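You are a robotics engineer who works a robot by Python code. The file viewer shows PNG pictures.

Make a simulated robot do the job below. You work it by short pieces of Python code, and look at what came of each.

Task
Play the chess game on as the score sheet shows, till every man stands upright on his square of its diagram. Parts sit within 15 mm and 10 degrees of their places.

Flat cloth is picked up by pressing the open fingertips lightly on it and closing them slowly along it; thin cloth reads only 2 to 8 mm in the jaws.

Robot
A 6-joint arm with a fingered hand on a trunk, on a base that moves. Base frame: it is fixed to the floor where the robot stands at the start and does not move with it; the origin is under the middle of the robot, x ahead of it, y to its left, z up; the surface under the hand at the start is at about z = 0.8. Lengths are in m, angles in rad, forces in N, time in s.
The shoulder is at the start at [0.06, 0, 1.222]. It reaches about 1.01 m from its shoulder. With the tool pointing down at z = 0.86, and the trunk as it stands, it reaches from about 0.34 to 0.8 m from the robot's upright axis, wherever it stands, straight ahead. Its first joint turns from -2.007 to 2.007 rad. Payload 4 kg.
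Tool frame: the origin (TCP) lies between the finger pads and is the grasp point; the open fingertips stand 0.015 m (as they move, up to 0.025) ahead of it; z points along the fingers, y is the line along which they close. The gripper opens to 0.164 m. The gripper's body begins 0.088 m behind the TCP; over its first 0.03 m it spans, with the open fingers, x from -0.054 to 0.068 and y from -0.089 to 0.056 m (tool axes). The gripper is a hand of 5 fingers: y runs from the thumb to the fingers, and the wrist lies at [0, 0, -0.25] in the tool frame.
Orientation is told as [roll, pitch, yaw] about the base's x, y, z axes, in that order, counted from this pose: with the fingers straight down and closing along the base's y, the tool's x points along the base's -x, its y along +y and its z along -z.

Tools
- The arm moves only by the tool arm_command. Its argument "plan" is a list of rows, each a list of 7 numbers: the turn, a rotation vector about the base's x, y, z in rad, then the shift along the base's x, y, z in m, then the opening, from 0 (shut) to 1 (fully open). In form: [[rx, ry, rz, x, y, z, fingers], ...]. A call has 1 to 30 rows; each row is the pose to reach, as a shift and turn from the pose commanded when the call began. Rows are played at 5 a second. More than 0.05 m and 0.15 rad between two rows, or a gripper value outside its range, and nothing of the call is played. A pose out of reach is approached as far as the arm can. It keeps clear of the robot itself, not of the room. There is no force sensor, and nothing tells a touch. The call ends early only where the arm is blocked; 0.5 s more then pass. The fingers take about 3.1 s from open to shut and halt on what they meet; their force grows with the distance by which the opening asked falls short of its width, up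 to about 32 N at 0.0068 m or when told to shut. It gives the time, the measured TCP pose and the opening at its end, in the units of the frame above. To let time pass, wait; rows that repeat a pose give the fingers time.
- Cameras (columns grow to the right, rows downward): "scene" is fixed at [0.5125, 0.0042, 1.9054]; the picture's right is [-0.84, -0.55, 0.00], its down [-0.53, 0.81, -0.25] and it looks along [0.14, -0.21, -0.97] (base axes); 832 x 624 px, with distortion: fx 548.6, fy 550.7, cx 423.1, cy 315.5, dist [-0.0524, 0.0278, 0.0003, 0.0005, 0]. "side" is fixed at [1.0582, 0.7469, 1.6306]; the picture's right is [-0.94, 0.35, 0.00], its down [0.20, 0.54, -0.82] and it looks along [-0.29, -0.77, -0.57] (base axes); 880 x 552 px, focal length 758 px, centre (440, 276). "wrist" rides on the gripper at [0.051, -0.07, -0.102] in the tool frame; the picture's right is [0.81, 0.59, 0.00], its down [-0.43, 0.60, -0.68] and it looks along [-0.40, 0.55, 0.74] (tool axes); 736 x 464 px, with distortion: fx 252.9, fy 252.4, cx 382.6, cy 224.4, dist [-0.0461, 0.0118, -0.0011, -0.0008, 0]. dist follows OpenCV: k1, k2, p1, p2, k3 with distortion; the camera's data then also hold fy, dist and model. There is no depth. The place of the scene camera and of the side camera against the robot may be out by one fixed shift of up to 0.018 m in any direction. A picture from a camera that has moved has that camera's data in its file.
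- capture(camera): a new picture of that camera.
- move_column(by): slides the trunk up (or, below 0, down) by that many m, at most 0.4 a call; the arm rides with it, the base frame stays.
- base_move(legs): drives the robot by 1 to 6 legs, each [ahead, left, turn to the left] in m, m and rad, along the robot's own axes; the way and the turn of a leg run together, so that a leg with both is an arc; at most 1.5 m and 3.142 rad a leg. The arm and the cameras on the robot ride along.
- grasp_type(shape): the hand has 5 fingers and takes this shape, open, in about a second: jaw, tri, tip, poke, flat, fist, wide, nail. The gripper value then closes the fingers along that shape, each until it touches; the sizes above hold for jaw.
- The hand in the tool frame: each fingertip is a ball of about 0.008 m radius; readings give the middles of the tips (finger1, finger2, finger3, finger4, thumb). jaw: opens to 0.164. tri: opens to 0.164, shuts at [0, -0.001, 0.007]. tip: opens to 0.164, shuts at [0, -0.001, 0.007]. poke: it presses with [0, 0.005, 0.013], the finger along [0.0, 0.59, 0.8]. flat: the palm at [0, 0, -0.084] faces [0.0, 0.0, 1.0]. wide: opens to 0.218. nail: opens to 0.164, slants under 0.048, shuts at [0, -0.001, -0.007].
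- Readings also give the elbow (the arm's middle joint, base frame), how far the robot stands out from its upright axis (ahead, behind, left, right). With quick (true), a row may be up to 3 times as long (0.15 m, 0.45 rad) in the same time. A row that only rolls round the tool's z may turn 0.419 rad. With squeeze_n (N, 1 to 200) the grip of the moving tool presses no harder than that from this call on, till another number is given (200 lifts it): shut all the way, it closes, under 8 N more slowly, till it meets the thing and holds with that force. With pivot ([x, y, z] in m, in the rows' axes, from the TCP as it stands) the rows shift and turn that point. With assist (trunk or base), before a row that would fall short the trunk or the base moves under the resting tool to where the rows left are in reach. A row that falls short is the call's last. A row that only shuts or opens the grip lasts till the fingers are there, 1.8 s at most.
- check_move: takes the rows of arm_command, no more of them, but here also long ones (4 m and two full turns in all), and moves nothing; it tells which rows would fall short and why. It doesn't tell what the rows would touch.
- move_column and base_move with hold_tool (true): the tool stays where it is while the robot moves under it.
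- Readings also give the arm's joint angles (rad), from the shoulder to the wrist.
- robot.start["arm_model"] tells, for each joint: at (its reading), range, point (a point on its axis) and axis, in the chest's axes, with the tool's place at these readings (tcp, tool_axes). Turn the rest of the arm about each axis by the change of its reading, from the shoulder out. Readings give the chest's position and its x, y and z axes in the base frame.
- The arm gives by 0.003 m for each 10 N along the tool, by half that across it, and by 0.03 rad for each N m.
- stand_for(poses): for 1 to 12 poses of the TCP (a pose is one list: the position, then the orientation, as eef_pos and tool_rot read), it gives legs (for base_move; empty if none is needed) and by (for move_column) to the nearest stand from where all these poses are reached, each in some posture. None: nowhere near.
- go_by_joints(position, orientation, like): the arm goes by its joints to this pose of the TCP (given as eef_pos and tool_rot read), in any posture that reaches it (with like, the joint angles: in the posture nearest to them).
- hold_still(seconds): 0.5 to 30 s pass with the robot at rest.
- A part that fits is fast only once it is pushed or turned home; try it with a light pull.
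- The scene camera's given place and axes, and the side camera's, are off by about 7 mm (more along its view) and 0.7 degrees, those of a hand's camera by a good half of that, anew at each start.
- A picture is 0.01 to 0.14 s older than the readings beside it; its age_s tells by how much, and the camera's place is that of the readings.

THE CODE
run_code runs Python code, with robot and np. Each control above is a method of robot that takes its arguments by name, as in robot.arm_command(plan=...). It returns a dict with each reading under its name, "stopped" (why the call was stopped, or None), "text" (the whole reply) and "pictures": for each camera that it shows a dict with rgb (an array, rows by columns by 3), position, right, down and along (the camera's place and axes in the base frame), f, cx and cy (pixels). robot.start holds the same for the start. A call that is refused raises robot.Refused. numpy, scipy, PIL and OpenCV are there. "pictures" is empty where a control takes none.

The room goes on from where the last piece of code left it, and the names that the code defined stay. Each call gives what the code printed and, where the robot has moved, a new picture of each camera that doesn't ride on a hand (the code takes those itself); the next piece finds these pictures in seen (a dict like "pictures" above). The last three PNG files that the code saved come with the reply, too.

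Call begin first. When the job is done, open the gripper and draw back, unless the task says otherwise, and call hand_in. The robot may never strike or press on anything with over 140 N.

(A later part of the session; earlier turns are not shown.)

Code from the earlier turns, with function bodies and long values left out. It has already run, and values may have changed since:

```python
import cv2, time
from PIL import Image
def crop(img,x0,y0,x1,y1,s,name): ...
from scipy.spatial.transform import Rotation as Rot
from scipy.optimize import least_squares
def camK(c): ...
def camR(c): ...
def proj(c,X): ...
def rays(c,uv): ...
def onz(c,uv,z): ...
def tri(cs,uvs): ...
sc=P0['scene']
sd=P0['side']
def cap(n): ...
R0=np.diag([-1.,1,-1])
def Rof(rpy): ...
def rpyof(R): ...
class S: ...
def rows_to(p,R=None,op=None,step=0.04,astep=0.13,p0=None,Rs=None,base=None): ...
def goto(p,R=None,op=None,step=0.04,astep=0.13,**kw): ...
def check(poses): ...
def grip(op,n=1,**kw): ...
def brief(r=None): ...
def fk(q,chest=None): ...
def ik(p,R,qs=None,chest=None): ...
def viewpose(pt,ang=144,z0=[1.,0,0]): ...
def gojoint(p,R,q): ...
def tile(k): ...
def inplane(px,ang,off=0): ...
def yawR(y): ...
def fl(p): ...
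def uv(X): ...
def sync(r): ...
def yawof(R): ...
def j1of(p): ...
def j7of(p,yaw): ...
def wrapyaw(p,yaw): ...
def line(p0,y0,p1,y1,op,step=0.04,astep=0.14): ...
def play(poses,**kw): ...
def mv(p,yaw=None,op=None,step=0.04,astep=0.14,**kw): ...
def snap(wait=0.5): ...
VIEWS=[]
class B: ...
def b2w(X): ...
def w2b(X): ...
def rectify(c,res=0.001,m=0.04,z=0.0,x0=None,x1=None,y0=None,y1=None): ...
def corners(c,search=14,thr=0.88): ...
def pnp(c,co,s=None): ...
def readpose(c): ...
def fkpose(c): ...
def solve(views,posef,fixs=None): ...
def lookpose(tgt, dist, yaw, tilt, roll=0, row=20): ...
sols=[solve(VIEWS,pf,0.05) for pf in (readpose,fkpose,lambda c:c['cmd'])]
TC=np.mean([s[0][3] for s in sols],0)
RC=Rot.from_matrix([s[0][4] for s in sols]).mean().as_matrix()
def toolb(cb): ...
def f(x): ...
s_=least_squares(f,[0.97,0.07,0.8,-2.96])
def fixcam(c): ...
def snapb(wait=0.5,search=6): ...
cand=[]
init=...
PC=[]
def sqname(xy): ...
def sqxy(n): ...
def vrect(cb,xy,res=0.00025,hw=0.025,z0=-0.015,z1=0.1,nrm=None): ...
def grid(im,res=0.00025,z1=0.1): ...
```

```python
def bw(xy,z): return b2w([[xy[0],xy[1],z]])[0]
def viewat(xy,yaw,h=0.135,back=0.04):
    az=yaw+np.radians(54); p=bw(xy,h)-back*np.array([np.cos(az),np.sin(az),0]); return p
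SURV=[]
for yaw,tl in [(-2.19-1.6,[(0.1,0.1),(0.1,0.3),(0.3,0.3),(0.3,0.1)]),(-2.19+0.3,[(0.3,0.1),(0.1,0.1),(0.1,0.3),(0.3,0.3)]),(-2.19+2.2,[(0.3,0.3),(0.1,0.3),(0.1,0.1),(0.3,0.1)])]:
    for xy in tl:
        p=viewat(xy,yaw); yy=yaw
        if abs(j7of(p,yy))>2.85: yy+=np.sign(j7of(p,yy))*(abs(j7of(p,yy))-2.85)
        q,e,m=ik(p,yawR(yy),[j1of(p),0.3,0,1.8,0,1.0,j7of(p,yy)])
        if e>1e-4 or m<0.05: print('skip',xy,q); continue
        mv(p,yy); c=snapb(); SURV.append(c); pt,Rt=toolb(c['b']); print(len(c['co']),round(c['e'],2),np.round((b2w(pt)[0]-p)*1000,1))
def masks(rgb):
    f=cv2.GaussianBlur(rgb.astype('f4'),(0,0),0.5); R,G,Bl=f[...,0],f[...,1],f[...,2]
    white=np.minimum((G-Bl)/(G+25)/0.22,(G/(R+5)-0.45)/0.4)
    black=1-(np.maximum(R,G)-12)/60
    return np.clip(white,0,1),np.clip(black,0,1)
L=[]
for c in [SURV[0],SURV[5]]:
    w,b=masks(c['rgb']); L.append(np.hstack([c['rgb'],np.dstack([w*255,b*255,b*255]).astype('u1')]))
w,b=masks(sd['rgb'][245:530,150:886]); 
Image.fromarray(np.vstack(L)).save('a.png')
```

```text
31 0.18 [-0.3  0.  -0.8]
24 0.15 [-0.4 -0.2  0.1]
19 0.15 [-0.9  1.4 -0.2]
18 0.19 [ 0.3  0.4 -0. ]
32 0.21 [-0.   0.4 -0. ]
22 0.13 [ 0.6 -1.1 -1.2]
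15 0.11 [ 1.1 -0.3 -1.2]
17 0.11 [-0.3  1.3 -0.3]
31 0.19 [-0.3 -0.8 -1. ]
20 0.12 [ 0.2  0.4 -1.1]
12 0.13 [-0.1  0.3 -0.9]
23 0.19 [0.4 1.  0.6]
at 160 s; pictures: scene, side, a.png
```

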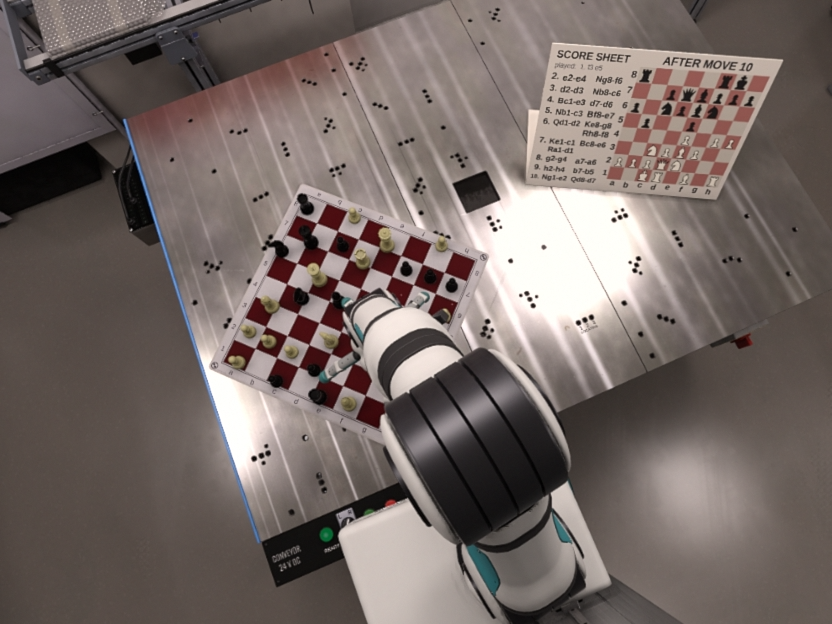

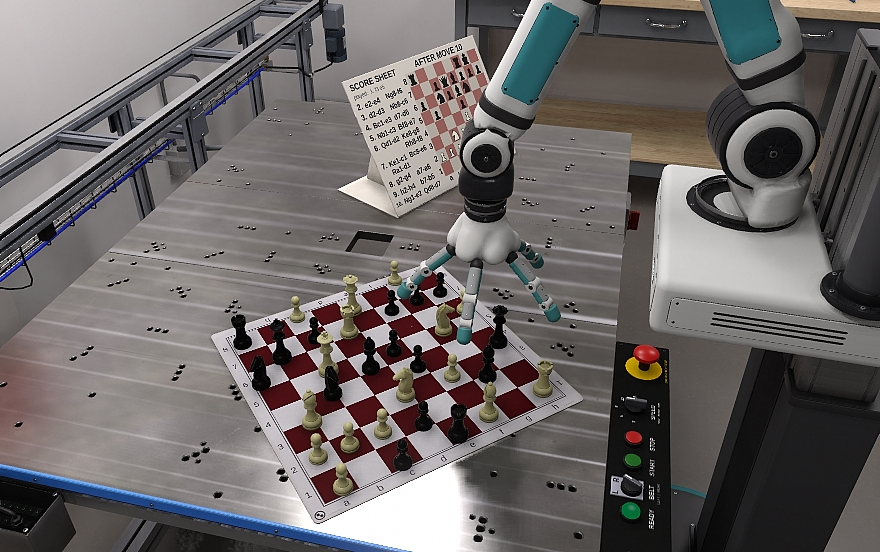

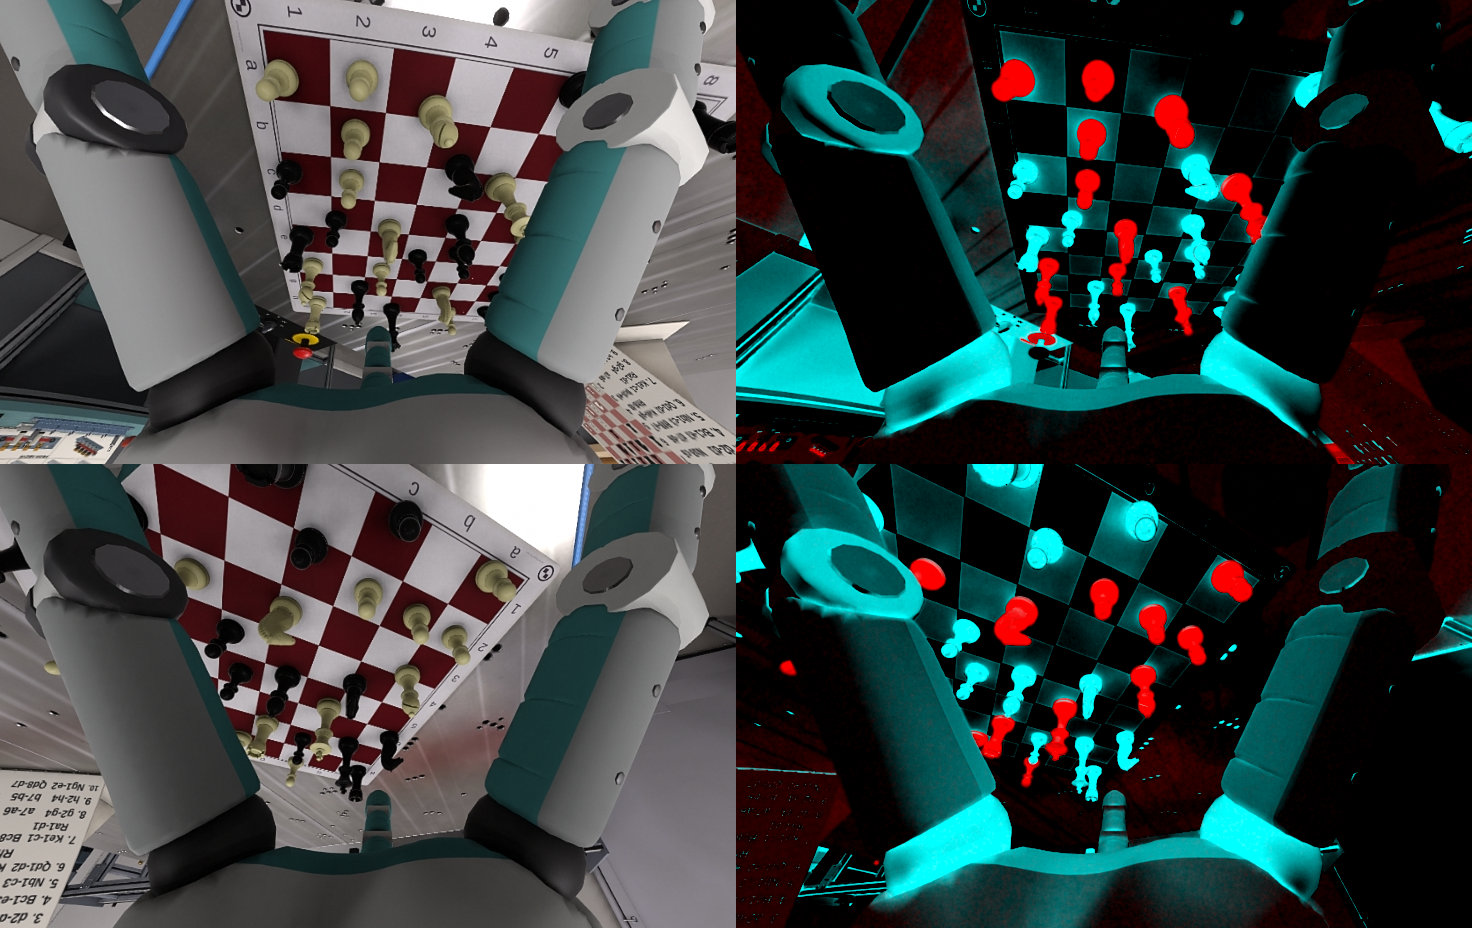

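```python
from scipy.spatial import cKDTree
PROF={
'P':[(0,12.5),(1,13),(6.5,13),(9,11),(12,8),(15,5.5),(19,4.2),(26,3.6),(27.5,6.5),(29,7.3),(30.5,6),(31.7,3.5),(33,4.5),(35,6.1),(37,6.85),(38.5,7),(40,6.85),(42,6.1),(44,4.3),(45.2,2),(45.5,0)],
'R':[(0,14),(1,14.5),(7.5,14.5),(10,12.5),(14,9.3),(20,7.8),(28,6.8),(36,6.5),(39,8),(41,9.8),(43,9.8),(48,10.3),(53.5,11.3),(54,11),(54.1,0)],
'B':[(0,14),(1,14.4),(7.5,14.4),(10,12.5),(14,9),(20,6.3),(28,4.9),(35,4.6),(36.5,8.5),(38,9.4),(39.5,8),(43,6),(45,5.5),(48,7.5),(52,8.2),(56,7.2),(60,5),(63,2.5),(64,2),(66,2.8),(68,1.5),(68.3,0)],
'Q':[(0,14.7),(1,15.2),(8,15.2),(11,13),(15,9.5),(22,7),(32,5.5),(46,5),(47.5,9.5),(49.5,10.5),(51.5,9),(56,7),(58,6),(62,6.7),(66,8.8),(70,12.5),(71.5,13),(72,8),(75,4),(78,3),(80,0)],
'K':[(0,15),(1,15.5),(8,15.5),(11,13.2),(15,9.8),(22,7.2),(32,5.6),(45,5.2),(46,9.5),(48,10.5),(50,9),(55,7),(57,6.3),(61,7.5),(66,10),(69,12),(70,12),(71,7),(73,4),(78,4.5),(82,2),(83,0)],
'N':[(0,14),(1,14.4),(7.5,14.4),(10,12.5),(12,10),(12.1,0)]}
def revolve(pr,ds=0.6):
    pr=np.array(pr,float); s=np.r_[0,np.cumsum(np.linalg.norm(np.diff(pr,axis=0),axis=1))]; t=np.arange(0,s[-1],ds)
    z=np.interp(t,s,pr[:,0]); r=np.interp(t,s,pr[:,1]); P=[]
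    for zz,rr in zip(z,r):
        a=np.arange(0,2*np.pi,min(1.0,ds/max(rr,.1))); P.append(np.c_[rr*np.cos(a),rr*np.sin(a),np.full(len(a),zz)])
    return np.vstack(P)/1000
MOD={k:revolve(v) for k,v in PROF.items()}
NB=revolve([(0,14.4),(10,14),(25,14),(35,20),(50,20),(60,10),(60.1,0)],1.0)
FREEW=np.zeros((464,736),'u1'); cv2.fillPoly(FREEW,[np.array([(122,0),(155,60),(190,100),(194,150),(266,330),(280,345),(280,378),(358,378),(360,320),(396,320),(398,378),(460,378),(461,340),(481,322),(500,240),(555,145),(551,110),(580,62),(594,0)])],1)
for c in VIEWS+SURV: c['b']['free']=FREEW
for c in (sc,sd): c['b']['free']=np.ones(c['rgb'].shape[:2],'u1')
def place(p,M=None):
    M=MOD[p['t'][1]] if M is None else M
    R=Rot.from_rotvec(np.r_[p.get('tilt',np.zeros(2)),0]).as_matrix()@Rot.from_euler('z',p.get('yaw',0)).as_matrix()
    return M@R.T+np.r_[p['xy'],p.get('z',0)]
def infront(cb,X):
    Y=(X-cb['position'])@camR(cb).T; return (Y[:,2]>0.03)&(np.hypot(Y[:,0],Y[:,1])<1.9*Y[:,2])
def silh(cb,X,up=3):
    if not infront(cb,X[::50]).all(): return None
    u=proj(cb,X); lo=np.floor(u.min(0))-4; hi=np.ceil(u.max(0))+4; H,W=cb['rgb'].shape[:2]
    if hi[0]<0 or hi[1]<0 or lo[0]>W or lo[1]>H: return None
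    sz=((hi-lo)*up).astype(int)+1; m=np.zeros(sz[::-1],'u1'); v=np.round((u-lo)*up).astype(int); m[v[:,1],v[:,0]]=1
    k=int(np.ceil(0.0009*cb['f']/np.linalg.norm(X[0]-cb['position'])*up))*2+1
    m=cv2.morphologyEx(m,cv2.MORPH_CLOSE,np.ones((k,k),'u1'))
    cs,_=cv2.findContours(m,cv2.RETR_EXTERNAL,cv2.CHAIN_APPROX_NONE); ct=max(cs,key=len)[:,0,:].astype(float)
    return u,ct/up+lo
def idmap(cb,pcs):
    H,W=cb['rgb'].shape[:2]; bits=np.zeros((H,W),np.uint64)
    for i,p in enumerate(pcs):
        M=NB if (p['t'][1]=='N' and len(MOD['N'])<6000) else MOD[p['t'][1]][::2]
        s=silh(cb,place(p,M),1)
        if s is None: continue
        m=np.zeros((H,W),'u1'); cv2.fillPoly(m,[np.round(s[1]).astype('i4')],1); m=cv2.dilate(m,np.ones((5,5),'u1')); bits|=m.astype(np.uint64)<<np.uint64(i)
    return bits
def feat(cb):
    if 'fw' not in cb:
        f=cv2.GaussianBlur(cb['rgb'].astype('f4'),(0,0),0.6); R,G,Bl=f[...,0],f[...,1],f[...,2]
        cb['fw']=(G-Bl)*1.0+0.15*np.minimum(G-R,0); cb['fb']=-np.sqrt(np.maximum(R,G)+5)*8
    return cb
def edges(cb,p,i,bits,rng=3.0):
    X=place(p); s=silh(cb,X)
    if s is None: return None
    u,ct=s; n=len(ct); tg=np.roll(ct,-4,0)-np.roll(ct,4,0); nr=np.c_[-tg[:,1],tg[:,0]]; nr/=np.linalg.norm(nr,axis=1)[:,None]+1e-9
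    if np.mean(np.sum(nr*(ct-ct.mean(0)),1))<0: nr=-nr
    ct=ct[::4]; nr=nr[::4]; H,W=cb['rgb'].shape[:2]
    k=cKDTree(u).query(ct+nr*0.3,k=6)[1]; k=k[np.arange(len(k)),np.argmax(np.einsum('ijk,ik->ij',u[k],nr),1)]; ct=u[k]
    ok=(ct[:,0]>4)&(ct[:,0]<W-5)&(ct[:,1]>4)&(ct[:,1]<H-5); ct,nr,k=ct[ok],nr[ok],k[ok]
    v=np.round(ct).astype(int); ok=cb['free'][v[:,1],v[:,0]]>0
    if bits is not None: ok&=(bits[v[:,1],v[:,0]]&~np.uint64(1<<i))==0
    if p['t'][1]=='N' and len(MOD['N'])<6000: 
        d=X[k]-np.r_[p['xy'],0]; vd=cb['position']-np.r_[p['xy'],0]; ok&=(d[:,2]<0.008)&(d[:,:2]@vd[:2]>-0.2*0.014*np.linalg.norm(vd[:2]))
    ct,nr,k=ct[ok],nr[ok],k[ok]
    if len(ct)<5: return None
    ts=np.arange(-rng-.5,rng+.51,0.25); pts=ct[:,None,:]+nr[:,None,:]*ts[None,:,None]
    F=cv2.remap(feat(cb)['fw' if p['t'][0]=='w' else 'fb'],pts[...,0].astype('f4'),pts[...,1].astype('f4'),cv2.INTER_CUBIC)
    g=F[:,:-4]-F[:,4:]; j=np.argmax(g,1); gm=g[np.arange(len(j)),j]; tt=ts[2:-2]
    wg=np.clip(g-0.6*gm[:,None],0,None)*(abs(tt[None,:]-tt[j][:,None])<1.3); d=(wg*tt).sum(1)/(wg.sum(1)+1e-9)
    ok=(gm>5)&(j>0)&(j<g.shape[1]-1)
    return dict(X=X[k][ok],k=k[ok],u=ct[ok],n=nr[ok],d=d[ok],tot=len(ok))
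def fitpiece(p,i,cbs,bitsl,dof='xy',its=(4,3,2),verbose=False):
    for rng in its:
        A=[];b=[];vid=[];tot=0
        for n_,(cb,bits) in enumerate(zip(cbs,bitsl)):
            e=edges(cb,p,i,bits,rng)
            if e is None: continue
            tot+=e['tot']
            if len(e['d'])<4: continue
            X=e['X']; r=X-np.r_[p['xy'],p.get('z',0)]; cols=[]
            mot=[np.array([1.,0,0]),np.array([0,1.,0]),np.array([0,0,1.]),np.cross([1,0,0],r),np.cross([0,1,0],r),np.cross([0,0,1],r)]
            for m_ in mot: cols.append(np.sum((proj(cb,X+1e-4*m_)-e['u'])*e['n'],1)/1e-4)
            A.append(np.c_[np.array(cols).T]); b.append(e['d']); vid.append(np.full(len(X),n_))
        if not A: return None
        A=np.vstack(A); b=np.concatenate(b); vid=np.concatenate(vid)
        sel=[0,1]+([2] if 'z' in dof else [])+([3,4] if 't' in dof else [])+([5] if 'r' in dof else [])
        A_=np.c_[A[:,sel],np.ones(len(b))]; w=np.ones(len(b)); reg=np.diag([50.,50,50,2,2,1,3])[np.ix_(sel+[6],sel+[6])]
        for _ in range(6):
            x=np.linalg.lstsq(np.vstack([A_*w[:,None],reg]),np.r_[b*w,np.zeros(len(reg))],rcond=None)[0]; r=b-A_@x; w=1/np.sqrt(1+(r/0.6)**2)
        f=np.zeros(6); f[sel]=x[:-1]; p['xy']=p['xy']+f[:2]; p['z']=p.get('z',0)+f[2]; p['tilt']=p.get('tilt',np.zeros(2))+f[3:5]; p['yaw']=p.get('yaw',0)+f[5]
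    return dict(n=len(b),frac=np.sum(abs(r)<1)/max(tot,1),mad=np.median(abs(r)),bias=x[-1],nv=len(set(vid)))
t0=time.time(); CB=[c['b'] for c in SURV+VIEWS[1::2]+[sc,sd]]
BITS=[idmap(cb,PC) for cb in CB]; print(time.time()-t0)
for i,p in enumerate(PC):
    x0=p['xy'].copy(); s=fitpiece(p,i,CB,BITS,its=(3,2)); print(i,p['t'],sqname(p['xy']),np.round((p['xy']-sqxy(sqname(p['xy'])))*1000,1),np.round((p['xy']-x0)*1000,1),{k:round(float(v),2) for k,v in s.items()})
print(time.time()-t0)
```

```text
1.9771933555603027
0 bR a8 [-9.4 -2.2] [-1.7  2.1] {'n': 696.0, 'frac': 0.96, 'mad': 0.29, 'bias': 0.11, 'nv': 12.0}
1 wP c8 [-3.3 16.5] [-1.   0.7] {'n': 818.0, 'frac': 0.97, 'mad': 0.29, 'bias': 0.1, 'nv': 16.0}
2 wQ e8 [-11.4 -15.7] [-0.4  1.3] {'n': 1656.0, 'frac': 0.91, 'mad': 0.3, 'bias': 0.22, 'nv': 19.0}
3 wP g8 [-3.4 27.3] [-0.5 -1. ] {'n': 702.0, 'frac': 0.98, 'mad': 0.26, 'bias': 0.07, 'nv': 13.0}
4 bK b7 [-16.3 -21.5] [-1.4  0.5] {'n': 1305.0, 'frac': 0.96, 'mad': 0.24, 'bias': -0.18, 'nv': 18.0}
5 bP c7 [ 0.9 -3.2] [-0.6  0.6] {'n': 939.0, 'frac': 0.91, 'mad': 0.34, 'bias': -0.4, 'nv': 18.0}
6 wR d7 [  5.9 -19.5] [-1.6  1.7] {'n': 1398.0, 'frac': 0.98, 'mad': 0.28, 'bias': 0.63, 'nv': 19.0}
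7 bP f7 [-1.8 -1.4] [-0.9  0.6] {'n': 984.0, 'frac': 0.98, 'mad': 0.18, 'bias': -0.17, 'nv': 18.0}
8 bP g7 [1.3 2.1] [-0.3  1.1] {'n': 801.0, 'frac': 0.93, 'mad': 0.32, 'bias': -0.39, 'nv': 16.0}
9 bP h7 [0.3 1.6] [-0.1  0.9] {'n': 712.0, 'frac': 0.99, 'mad': 0.2, 'bias': -0.2, 'nv': 16.0}
10 bN a6 [-17.1 -12.7] [-0.6  0.5] {'n': 390.0, 'frac': 0.97, 'mad': 0.2, 'bias': -0.18, 'nv': 17.0}
11 wK c5 [-14.4  10.4] [-2.   0.9] {'n': 1663.0, 'frac': 0.99, 'mad': 0.25, 'bias': 0.33, 'nv': 19.0}
12 bN b4 [20.   8.3] [-0.4  0.1] {'n': 525.0, 'frac': 0.9, 'mad': 0.23, 'bias': -0.31, 'nv': 20.0}
13 bB d5 [ -3.4 -19.2] [-0.2  0.1] {'n': 1544.0, 'frac': 0.91, 'mad': 0.26, 'bias': -0.14, 'nv': 23.0}
14 bP e5 [-1.  -0.6] [-1.2  1.1] {'n': 1330.0, 'frac': 0.93, 'mad': 0.38, 'bias': -0.3, 'nv': 22.0}
15 wN g5 [-2.2  3.6] [-0.7  1.3] {'n': 581.0, 'frac': 0.98, 'mad': 0.18, 'bias': 0.27, 'nv': 19.0}
16 wP h6 [  9.8 -14.6] [-0.2  1.1] {'n': 916.0, 'frac': 1.0, 'mad': 0.24, 'bias': 0.27, 'nv': 18.0}
17 wB a3 [18.3 18.7] [-1.3  0.6] {'n': 1196.0, 'frac': 0.92, 'mad': 0.31, 'bias': 0.36, 'nv': 19.0}
18 bP e4 [13.8 -5. ] [-1.3  0.8] {'n': 1229.0, 'frac': 0.97, 'mad': 0.22, 'bias': -0.19, 'nv': 20.0}
19 wP a2 [-1.4  2. ] [-2.3 -0.3] {'n': 669.0, 'frac': 0.98, 'mad': 0.23, 'bias': 0.01, 'nv': 13.0}
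20 wP b2 [-3.5 -1. ] [-2.2  0.4] {'n': 872.0, 'frac': 0.99, 'mad': 0.2, 'bias': 0.31, 'nv': 17.0}
21 wP c2 [-0.9 -2.4] [-1.3  0.2] {'n': 949.0, 'frac': 0.96, 'mad': 0.22, 'bias': 0.07, 'nv': 18.0}
22 wN d3 [15.  -1.9] [-1.   0.1] {'n': 613.0, 'frac': 0.99, 'mad': 0.16, 'bias': 0.0, 'nv': 21.0}
23 wP f3 [-0.5 -2. ] [-0.4  0.6] {'n': 1040.0, 'frac': 0.98, 'mad': 0.21, 'bias': 0.06, 'nv': 19.0}
24 bQ h4 [ 10.5 -20.5] [ 0.4 -0.4] {'n': 1362.0, 'frac': 0.87, 'mad': 0.29, 'bias': -0.16, 'nv': 17.0}
25 wP a1 [  6.1 -14.3] [-2.3 -0.4] {'n': 624.0, 'frac': 0.97, 'mad': 0.29, 'bias': 0.22, 'nv': 11.0}
26 bP c1 [ -4.  -18.6] [-2.   0.2] {'n': 660.0, 'frac': 0.94, 'mad': 0.27, 'bias': -0.27, 'nv': 12.0}
27 bP d2 [  8.  -19.2] [-1.   0.2] {'n': 1032.0, 'frac': 0.94, 'mad': 0.27, 'bias': -0.28, 'nv': 18.0}
28 bR e1 [ -9.7 -13.8] [-0.1  0.2] {'n': 1211.0, 'frac': 0.88, 'mad': 0.31, 'bias': 0.18, 'nv': 17.0}
29 bB g2 [-2.5 18.5] [-0.   0.4] {'n': 1103.0, 'frac': 0.92, 'mad': 0.28, 'bias': -0.12, 'nv': 16.0}
30 wB f1 [ 1.2 -3.2] [-1.2  0.7] {'n': 1038.0, 'frac': 0.91, 'mad': 0.34, 'bias': 0.21, 'nv': 15.0}
31 wR h1 [ 3.6 -1.7] [ 0.3 -0.4] {'n': 715.0, 'frac': 0.97, 'mad': 0.28, 'bias': 0.44, 'nv': 11.0}
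9.998108148574829
at 160 s; pictures: none, as the robot has not moved
```

```python
ALL=[c['b'] for c in SURV+VIEWS+[sc,sd]]
def carve(p,yaw=0,res=0.001,hw=0.026,top=0.066):
    xs=np.arange(-hw,hw+1e-9,res); zs=np.arange(0.0005,top,res); g=np.stack(np.meshgrid(xs,xs,zs,indexing='ij'),-1); X=g.reshape(-1,3)@Rot.from_euler('z',yaw).as_matrix().T+np.r_[p['xy'],0]
    out=np.zeros(len(X)); n=np.zeros(len(X))
    for cb in ALL:
        if not infront(cb,X[::500]).all(): continue
        if 'mw' not in cb: cb['mw'],cb['mb']=masks(cb['rgb'])
        u=proj(cb,X).astype('f4').reshape(len(xs)**2,-1,2)
        m=cv2.remap(cb['mw'],u[...,0],u[...,1],cv2.INTER_LINEAR).ravel(); fr=cv2.remap(cb['free'],u[...,0],u[...,1],cv2.INTER_NEAREST).ravel()>0
        occ=cv2.remap(cv2.dilate((cb['rgb'].max(2)<40).astype('u1'),np.ones((3,3),'u1')),u[...,0],u[...,1],cv2.INTER_NEAREST).ravel()>0
        fr&=~occ; out+=fr*(m<0.6); n+=fr
    return (out<=1).reshape(g.shape[:3]),xs,zs
KV={}
for i in (22,15):
    V,xs,zs=carve(PC[i]); gx,gy,gz=np.meshgrid(xs,xs,zs,indexing='ij'); sel=V&(gz>0.034)&(np.hypot(gx,gy)>0.015)
    yaw=np.arctan2(gy[sel].mean(),gx[sel].mean()); PC[i]['yaw']=yaw; V,xs,zs=carve(PC[i],yaw); KV[i]=V; print(i,np.degrees(yaw),V.sum())
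def show(V):
    side=V.sum(1).T[::-1]; fr=V.sum(0).T[::-1]
    a=np.hstack([side,fr]); a=(a>0)*(80+a*6).clip(0,255); a=cv2.resize(a.astype('u1'),None,fx=6,fy=6,interpolation=cv2.INTER_NEAREST)
    sl=[cv2.resize(V[:,:,z].T[::-1].astype('u1')*255,None,fx=3.7,fy=3.7,interpolation=cv2.INTER_NEAREST) for z in (18,24,30,35,40,44,48,52)]
    for s_,z in zip(sl,(18,24,30,35,40,44,48,52)): cv2.putText(s_,str(z),(3,15),0,0.5,200); s_[98,:]=128; s_[:,98]=128
    b=np.vstack([np.hstack(sl[:4]),np.hstack(sl[4:])]); b=np.pad(b,((0,a.shape[0]-b.shape[0]),(0,0)))
    for z in range(0,66,10): a[a.shape[0]-1-z*6,:]=120
    a[:,26*6+3]=120
    return np.hstack([a,b])
Image.fromarray(np.vstack([show(KV[22]),show(KV[15])])).save('a.png')
```

```text
22 172.5958771749535 18705
15 -11.807063421598452 19235
at 160 s; pictures: a.png
```

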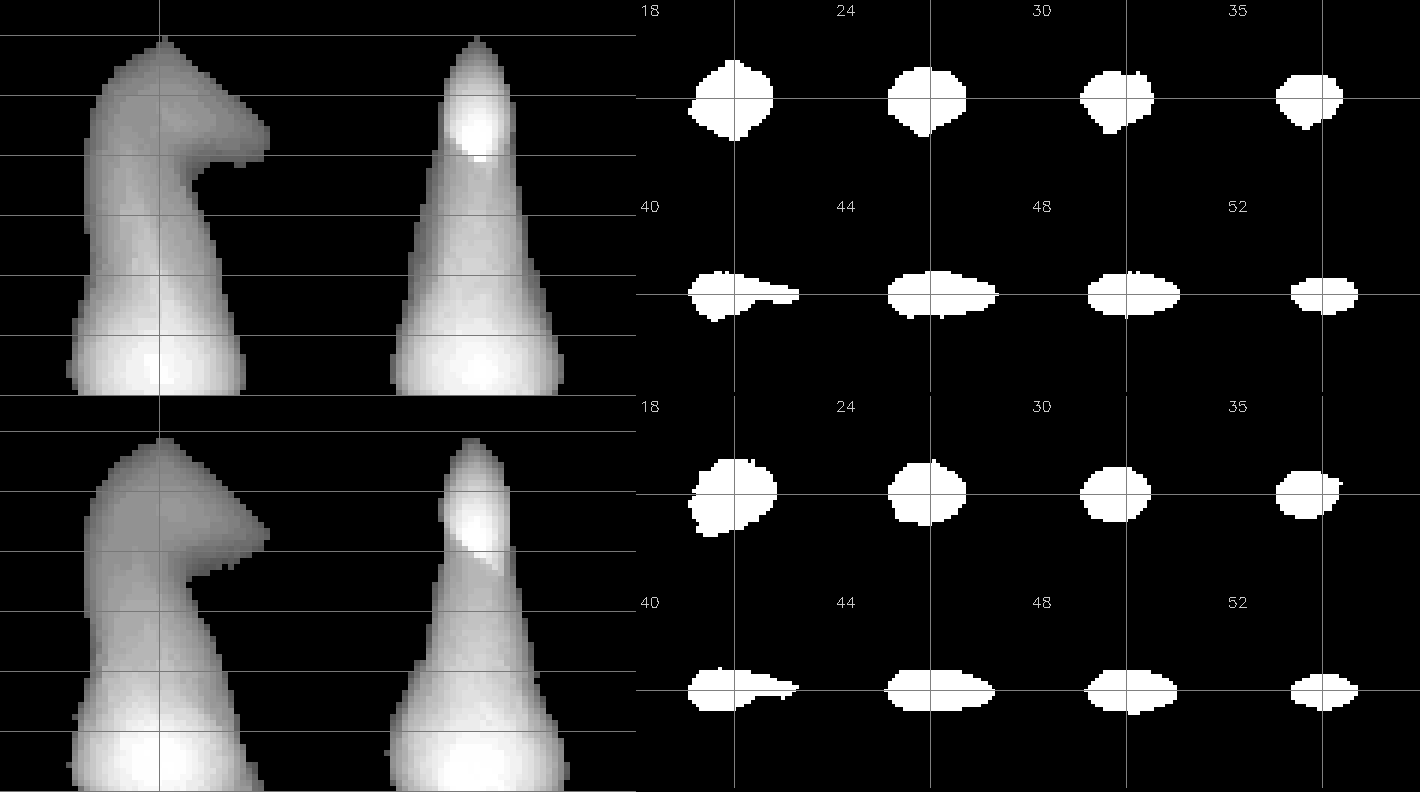

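```python
from scipy import ndimage as ndi
V=(KV[22].astype(float)+KV[15]+KV[22][:,::-1]+KV[15][:,::-1])/4
Vs=ndi.zoom(ndi.gaussian_filter(V,0.8),2,order=1,grid_mode=True,mode='nearest')>0.72
sf=Vs&~ndi.binary_erosion(Vs); ix=np.argwhere(sf)*0.0005+[-0.02625,-0.02625,0.00025]; ix=ix[ix[:,2]>0.012]
MOD['N']=np.vstack([revolve(PROF['N']),ix]); print(len(MOD['N']),ix.max(0),ix.min(0))
for i in (10,12):
    best=[]
    for yaw in np.radians(np.arange(0,360,10)):
        q=dict(PC[i],yaw=yaw); X=place(q)[::10]; X=X[X[:,2]>0.036]; sc_=0
        for cb in ALL:
            if not infront(cb,X).all(): continue
            if 'mw' not in cb: cb['mw'],cb['mb']=masks(cb['rgb'])
            u=proj(cb,X).astype('f4')[None]; sc_+=np.sum((cv2.remap(cb['free'],u[...,0],u[...,1],0)>0)*(cv2.remap(cb['mb'],u[...,0],u[...,1],1)<0.5))
        best.append(sc_)
    PC[i]['yaw']=np.radians(10*np.argmin(best))
BITS=[idmap(cb,PC) for cb in CB]
for i in (10,12,15,22):
    s=fitpiece(PC[i],i,CB,BITS,dof='xyr'); print(i,PC[i],np.degrees(PC[i]['yaw']),s)
# radial residuals by height
for t in 'PRBQK':
    Z=[];D=[];Wt=[]
    for i,p in enumerate(PC):
        if p['t'][1]!=t: continue
        for cb,bits in zip(CB,BITS):
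            e=edges(cb,p,i,bits,2.0)
            if e is None or len(e['d'])==0: continue
            r=e['X']-np.r_[p['xy'],0]; rad=r.copy(); rad[:,2]=0; rad/=np.linalg.norm(rad,axis=1)[:,None]+1e-9
            j=np.sum((proj(cb,e['X']+1e-3*rad)-e['u'])*e['n'],1); ok=j>0.5; Z+=list(r[ok,2]*1000); D+=list((e['d']/j)[ok])
    Z=np.array(Z);D=np.array(D); print(t,[(z,round(float(np.median(D[(Z>=z)&(Z<z+3)])),1)) for z in range(0,84,3) if ((Z>=z)&(Z<z+3)).sum()>8])
def overlay(cb,pcs,s=3,box=None):
    H,W=cb['rgb'].shape[:2]; x0,y0,x1,y1=box or (0,0,W,H); im=cv2.resize(cb['rgb'][y0:y1,x0:x1],None,fx=s,fy=s,interpolation=cv2.INTER_CUBIC)
    for p in pcs:
        q=silh(cb,place(p))
        if q is not None: cv2.polylines(im,[np.round(((q[1]-[x0,y0]+.5)*s-.5)*8).astype('i4')],True,(0,255,0),1,cv2.LINE_AA,3)
    return im
Image.fromarray(overlay(sd['b'],PC,4,(200,250,590,510))).save('a.png')
```

```text
12895 [0.0173 0.0118 0.0578] [-0.0122 -0.0117  0.0123]
10 {'t': 'bN', 'xy': array([0.0078, 0.2624]), 'z': np.float64(0.0), 'tilt': array([0., 0.]), 'yaw': np.float64(3.7897051632245513)} 217.13411145170355 {'n': 971, 'frac': np.float64(0.8918918918918919), 'mad': np.float64(0.3492190078041103), 'bias': np.float64(-0.008997365559554866), 'nv': 18}
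12 {'t': 'bN', 'xy': array([0.0948, 0.1834]), 'z': np.float64(0.0), 'tilt': array([0., 0.]), 'yaw': np.float64(4.814027256220488)} 275.8234442423777 {'n': 1265, 'frac': np.float64(0.8266369047619048), 'mad': np.float64(0.3688348207915084), 'bias': np.float64(-0.06545335863621767), 'nv': 20}
15 {'t': 'wN', 'xy': array([0.3227, 0.2287]), 'z': np.float64(0.0), 'tilt': array([0., 0.]), 'yaw': np.float64(-0.18841135183915217)} -10.79517527273784 {'n': 1355, 'frac': np.float64(0.9385045422781272), 'mad': np.float64(0.34740063670685684), 'bias': np.float64(0.560333999055661), 'nv': 19}
22 {'t': 'wN', 'xy': array([0.19  , 0.1232]), 'z': np.float64(0.0), 'tilt': array([0., 0.]), 'yaw': np.float64(2.898470057042164)} 166.07010131355898 {'n': 1329, 'frac': np.float64(0.8364648573416841), 'mad': np.float64(0.35480118536414196), 'bias': np.float64(0.2795618049289155), 'nv': 21}
P [(0, -0.1), (3, -0.2), (6, -0.3), (9, -0.3), (12, 0.9), (15, 0.7), (18, 0.3), (21, 0.4), (27, -0.0), (33, 0.4), (36, -0.3), (39, 0.2), (42, 1.1)]
R [(0, 0.5), (3, 0.4), (6, 0.5), (9, 1.0), (15, 0.7), (18, 0.8), (21, 0.6), (24, 0.6), (27, 0.7), (30, 0.7), (33, 0.7), (36, 0.8), (39, -0.1), (42, 0.5), (45, 0.7), (48, 0.5), (51, 0.5), (54, 1.9)]
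B [(0, -0.1), (3, -0.3), (6, -0.2), (9, 0.3), (15, 0.1), (18, 0.1), (21, 0.1), (24, 0.1), (27, 0.1), (36, 0.1), (39, 1.3), (45, 1.0), (48, 0.9), (51, 0.8), (54, 0.9), (57, 1.0), (60, 1.1), (63, 0.4), (66, 0.2)]
Q [(0, 0.2), (3, -0.0), (6, 0.2), (9, 1.1), (18, 0.8), (21, 0.8), (24, 0.5), (27, 0.4), (30, 0.3), (33, 0.3), (36, 0.3), (39, 0.3), (45, 0.2), (48, 0.2), (51, 0.2), (54, 0.3), (60, 0.6), (63, -0.1), (66, 0.1), (69, -0.5)]
K [(0, 0.2), (3, 0.0), (6, 0.1), (9, 1.3), (18, 0.9), (21, 0.3), (24, 0.2), (27, -0.1), (30, 0.1), (33, -0.0), (36, -0.1), (45, 0.3), (48, 0.2), (51, 0.2), (57, -0.2), (60, -0.6), (63, -0.6), (66, -0.1), (69, 0.2), (75, 0.0), (78, 0.3), (81, 1.4)]
at 160 s; pictures: a.png
```

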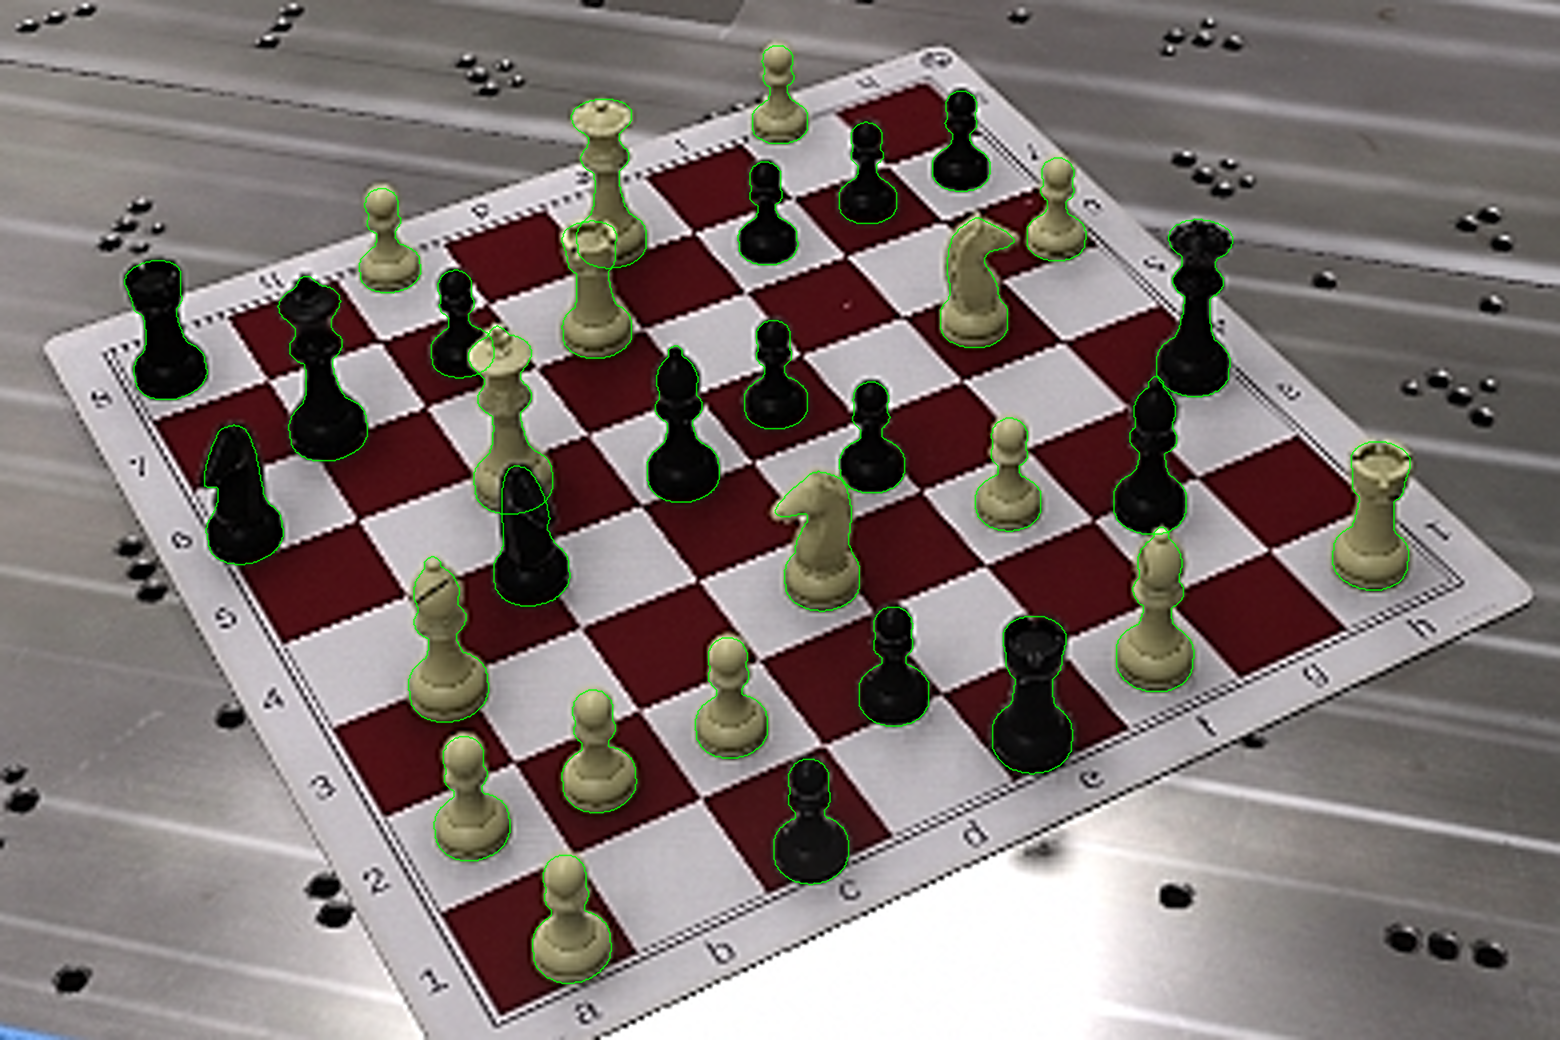

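```python
PROF['P']=[(0,12.5),(1,12.9),(6.5,12.8),(9,10.8),(12,8.7),(15,6.1),(19,4.5),(26,3.8),(27.5,6.5),(29,7.3),(30.5,6),(32,3.7),(33.6,4.5),(35.6,6.1),(37.6,6.85),(39.1,7),(40.6,6.85),(42.6,6.1),(44.6,4.3),(45.8,2),(46.1,0)]
PROF['R']=[(0,14.4),(1,14.9),(7.5,14.9),(10,13.3),(14,10),(20,8.5),(28,7.5),(36,7.2),(39,8.2),(41,9.9),(43,10.3),(48,10.8),(54.5,11.8),(55.5,11.3),(55.6,0)]
PROF['B']=[(0,14),(1,14.3),(7.5,14.2),(10,12.7),(14,9.1),(20,6.4),(28,5),(35,4.7),(36.7,8.5),(38.5,9.6),(40,8.8),(43,6.5),(45,6.3),(48,8.3),(52,9),(56,8.1),(60,6),(63,3),(64,2.2),(66,2.9),(68,1.5),(68.3,0)]
for k in 'PRB': MOD[k]=revolve(PROF[k])
# conservative obstacle shapes: necks filled in
def hullprof(t):
    pr=np.array(PROF[t],float); z=np.arange(0,pr[-1,0],1.0); r=np.interp(z,pr[:,0],pr[:,1]); rr=np.maximum.accumulate(r[::-1])[::-1]
    return list(zip(z,rr))+[(pr[-1,0],rr[-1]),(pr[-1,0]+.1,0)]
OBS={t:revolve(hullprof(t),2.0) for t in 'PRBQK'}; OBS['N']=MOD['N'][::12]*[1.05,1.05,1.02]
ANG=np.radians([-18,54,126,198,270])
def fingerchain(rt):
    b=np.array([44.5,-90.]); k2=np.array([rt+16.5,-9.4]); d=k2-b; L=np.linalg.norm(d); a=(50**2-34**2+L*L)/(2*L); h=np.sqrt(max(0,50**2-a*a)); u=d/L
    k1=b+a*u+h*np.array([u[1],-u[0]]); return np.array([b,k1,k2,[rt,7]])
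OUT=np.array([[44.5,-90],[76,-51],[97,-24],[113.5,-6.5]]); OUT2=np.array([[44.5,-90],[78,-52],[100,-26],[119,-11]])
def chainpts(ch,ang,ds=4):
    P=[]
    for a,b in zip(ch[:-1],ch[1:]):
        n=int(np.ceil(np.linalg.norm(b-a)/ds)); P+=[a+(b-a)*k/n for k in range(1,n+1)]
    P=np.array(P); return np.c_[P[:,0]*np.cos(ang),P[:,0]*np.sin(ang),P[:,1]]/1000
def handpts(rts,shape='tip'):
    P=[]
    for k,a in enumerate(ANG):
        if shape=='tip' and k in (0,3): P+=[chainpts(OUT,a),chainpts(OUT2,a)]
        else: P+=[chainpts(fingerchain(rt),a) for rt in rts]
    return np.vstack(P)
FR=0.0105
GZ={'P':0.0338,'R':0.047,'B':0.0445,'Q':0.057,'K':0.056,'N':0.044}
RC_={'P':14,'R':18.7,'B':15.5,'Q':15,'K':15,'N':15}
RO={'P':20,'R':24.5,'B':22,'Q':25.5,'K':24.5,'N':22}
def clearance(t,xy,others,yaws,gz=None,ro=None,shape='tip'):
    # yaws: tool yaw in the board frame
    gz=gz or GZ[t]; H=handpts([RC_[t],ro or RO[t]],shape)@R0.T; H[:,2]+=gz+0.007; H=H[H[:,2]<0.11]
    O=[place(p,OBS[p['t'][1]]) for p in others if np.linalg.norm(p['xy']-xy)<0.17]
    if not O: return np.full(len(yaws),0.05)
    O=np.vstack(O); O=O[O[:,2]>gz-0.02]; zs=np.unique(np.round(H[:,2],6)); out=[]
    # sweeping the hand up equals sweeping the obstacles down
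    O=np.vstack([O,O[O[:,2]>0.036]-[0,0,0.006],O[O[:,2]>0.040]-[0,0,0.012]]); T=cKDTree(O)
    for y in yaws:
        Hw=H@Rot.from_euler('z',y).as_matrix().T+np.r_[xy,0]; out.append(min(T.query(Hw,distance_upper_bound=0.07)[0].min(),0.07)-FR)
    return np.array(out)
YS=np.radians(np.arange(0,360,3))
def kgrasp_xy(p): return p['xy']+0.001*np.array([np.cos(p['yaw']),np.sin(p['yaw'])])
def bestpick(pcs,i,shape='tip'):
    p=pcs[i]; t=p['t'][1]; oth=[q for k,q in enumerate(pcs) if k!=i]
    ys=YS if t!='N' else p['yaw']+np.radians([0,180,-8,8,172,188])
    c=clearance(t,p['xy'],oth,ys,shape=shape); k=np.argmax(c); return c[k],ys[k]
def bestplace(pcs,i,xy,shape='tip'):
    p=pcs[i]; t=p['t'][1]; oth=[q for k,q in enumerate(pcs) if k!=i]
    c=clearance(t,xy,oth,YS,shape=shape); k=np.argmax(c); return c[k],YS[k]
BR={'P':13,'R':15,'B':14.4,'Q':15.2,'K':15.5,'N':14.4}
def basegap(pcs,i,xy): return min(np.linalg.norm(q['xy']-xy)*1000-BR[q['t'][1]]-BR[pcs[i]['t'][1]] for k,q in enumerate(pcs) if k!=i)
import copy
def simulate(seq,pcs=None):
    pcs=copy.deepcopy(pcs or PC)
    for i,sq in seq:
        xy=sqxy(sq) if isinstance(sq,str) else np.array(sq); a,ya=bestpick(pcs,i); b,yb=bestplace(pcs,i,xy); a2=bestpick(pcs,i,'jaw')[0]; b2=bestplace(pcs,i,xy,'jaw')[0]
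        print(i,pcs[i]['t'],sqname(pcs[i]['xy']),'->',sq,'pick %.1f (jaw %.1f)  place %.1f (jaw %.1f) gap %.0f'%(a*1000,a2*1000,b*1000,b2*1000,basegap(pcs,i,xy)))
        pcs[i]['yaw']=pcs[i].get('yaw',0)+yb-ya; pcs[i]['xy']=xy
SEQ=[(18,'h2'),(3,'e4'),(10,'f6'),(22,'g1'),(25,'d3'),(12,'c6'),(17,'e3'),(6,'a4'),(27,'d6'),(15,'c3'),(13,'e7'),(2,'d2'),(4,'g8'),(28,'f8'),(26,'b8'),(11,'c1'),(6,'d1'),(29,'e6'),(16,'g4'),(26,'a6'),(24,'h6'),(1,'h4'),(18,'b5'),(22,'e2'),(24,'d7')]
t0=time.time(); simulate(SEQ); print(time.time()-t0)
```

```text
18 bP e4 -> h2 pick 19.7 (jaw 15.2)  place 17.4 (jaw 1.2) gap 24
3 wP g8 -> e4 pick 34.1 (jaw 34.1)  place 14.8 (jaw 11.3) gap 23
10 bN a6 -> f6 pick 23.3 (jaw 11.4)  place 23.0 (jaw 14.9) gap 21
22 wN d3 -> g1 pick 17.6 (jaw 22.4)  place 16.6 (jaw 1.1) gap 20
25 wP a1 -> d3 pick 26.0 (jaw 23.3)  place 19.4 (jaw 20.9) gap 44
12 bN b4 -> c6 pick 10.3 (jaw 7.1)  place 10.7 (jaw 1.7) gap 12
17 wB a3 -> e3 pick 33.6 (jaw 26.9)  place 11.6 (jaw 8.5) gap 22
6 wR d7 -> a4 pick 13.2 (jaw 11.8)  place 34.6 (jaw 47.9) gap 70
27 bP d2 -> d6 pick 22.4 (jaw 10.7)  place 11.9 (jaw 7.6) gap 23
15 wN g5 -> c3 pick 28.3 (jaw 20.1)  place 13.3 (jaw 12.7) gap 23
13 bB d5 -> e7 pick 15.3 (jaw 15.3)  place 11.3 (jaw -2.2) gap 7
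2 wQ e8 -> d2 pick 15.5 (jaw 2.8)  place 20.7 (jaw 17.2) gap 22
4 bK b7 -> g8 pick 25.2 (jaw 25.2)  place 30.8 (jaw 18.0) gap 19
28 bR e1 -> f8 pick 16.9 (jaw 11.7)  place 18.0 (jaw 6.9) gap 19
26 bP c1 -> b8 pick 19.1 (jaw 19.1)  place 22.2 (jaw 8.0) gap 24
11 wK c5 -> c1 pick 17.8 (jaw 8.5)  place 18.8 (jaw 13.7) gap 19
6 wR a4 -> d1 pick 54.7 (jaw 55.5)  place 6.1 (jaw -0.5) gap 20
29 bB g2 -> e6 pick 18.2 (jaw 15.7)  place 7.6 (jaw 6.9) gap 21
16 wP h6 -> g4 pick 33.7 (jaw 26.7)  place 18.3 (jaw 14.2) gap 36
26 bP b8 -> a6 pick 22.2 (jaw 8.0)  place 42.9 (jaw 44.8) gap 70
24 bQ h4 -> h6 pick 41.6 (jaw 31.1)  place 33.3 (jaw 21.3) gap 23
1 wP c8 -> h4 pick 32.1 (jaw 29.3)  place 25.9 (jaw 13.9) gap 24
18 bP h2 -> b5 pick 23.5 (jaw 7.8)  place 23.1 (jaw 23.1) gap 43
22 wN g1 -> e2 pick 21.4 (jaw 1.1)  place 6.1 (jaw 2.0) gap 20
24 bQ h6 -> d7 pick 33.3 (jaw 21.3)  place 17.1 (jaw 12.2) gap 20
16.860347986221313
at 160 s; pictures: none, as the robot has not moved
```

```python
WC=dict(SURV[0]); WC['position']=TC; WC['right'],WC['down'],WC['along']=RC
gu,gv=np.meshgrid(np.arange(0,736,4)+1.5,np.arange(0,464,4)+1.5); WRAY=rays(WC,np.c_[gu.ravel(),gv.ravel()])
def freemask(tips):
    tips=np.array(tips); P=[]
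    for k,a in enumerate(ANG):
        P+=[chainpts(OUT,a),chainpts(OUT2,a)] if k in (0,3) else [chainpts(fingerchain(np.hypot(*tips[k,:2])*1000),a)]
    P=np.vstack(P)-TC; t=WRAY@P.T; d2=np.sum(P*P,1)[None]-t*t; rad=np.where(P[:,2]+TC[2]>-0.004,0.0112,0.0135)
    occ=((d2<rad**2)&(t>0)).any(1).reshape(gu.shape); m=cv2.resize((~occ).astype('u1'),(736,464),interpolation=cv2.INTER_NEAREST); m[335:]=0; return m
def snapt(wait=0.5):
    c=snapb(wait); c['b']['free']=FREEW if c['r']['shape']=='wide' else freemask(c['r']['fingertips']); return c
def opof(rt): return (2*(rt-8))/164.
ZT=0.150   # TCP height for travel (board frame)
def wyaw(yb): return yb+B.yaw
def yawok(xy,yb,lim=2.8):
    p=bw(xy,0.05); return abs(j7of(p,wrapyaw(p,wyaw(yb))))<lim
def choose(t,xy,oth,ys,pref=None,enough=0.016):
    c=clearance(t,xy,oth,ys); p=bw(xy,0.05); ok=np.array([yawok(xy,y) for y in ys])
    j=np.array([j7of(p,wrapyaw(p,wyaw(y))) for y in ys]); j0=S.last['joint angles'][6] if pref is None else pref
    sc_=np.minimum(c,enough)+0.05*np.minimum(c,0.03)-0.0003*abs(j-j0)-1*(~ok); k=np.argmax(sc_); return c[k],ys[k]
def others(i): return [q for k,q in enumerate(PC) if k!=i]
def showc(c,pcs,box=(180,0,580,340),s=2):
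    im=overlay(c['b'],pcs,s,box); return im
mv(np.r_[S.p[:2],B.o[2]+0.17]); robot.grasp_type(shape='tip'); S.op=1.0
i=18; p=PC[i]; t='P'; cl,yb=choose(t,p['xy'],others(i),YS); print(cl,np.degrees(yb))
grip(opof(22),2)
mv(bw(p['xy'],ZT),wyaw(yb)); mv(bw(p['xy'],0.075),step=0.02); c=snapt(); pt,Rt=toolb(c['b']); print(len(c['co']),c['e'],(pt-np.r_[p['xy'],0.075])*1000,Rt[:,2]); brief(); print(S.last['fingertips'])
im=c['rgb'].copy(); im[c['b']['free']==0]//=2
Image.fromarray(im).resize((1472,928)).save('a.png')
```

```text
0.01635343738152808 144.0
14 0.14144293660090262 [-0.0586 -0.9965 -0.1915] [ 0.0061  0.0011 -1.    ]
t 168.3 pos [0.7633, -0.1371, 0.8768] rot [-0.002, 0.005, -0.445] w 0.0292 q [-0.216, 0.644, 0.0, 2.073, -0.003, 0.426, -1.525] trunk [-0.75, 0.24]
[[0.1128, -0.0363, -0.0114], [0.0123, 0.0173, 0.0056], [-0.0136, 0.0164, 0.0057], [-0.1119, -0.0365, -0.01], [-0.0002, -0.0222, 0.0057]]
at 168 s; pictures: scene, side, a.png
```

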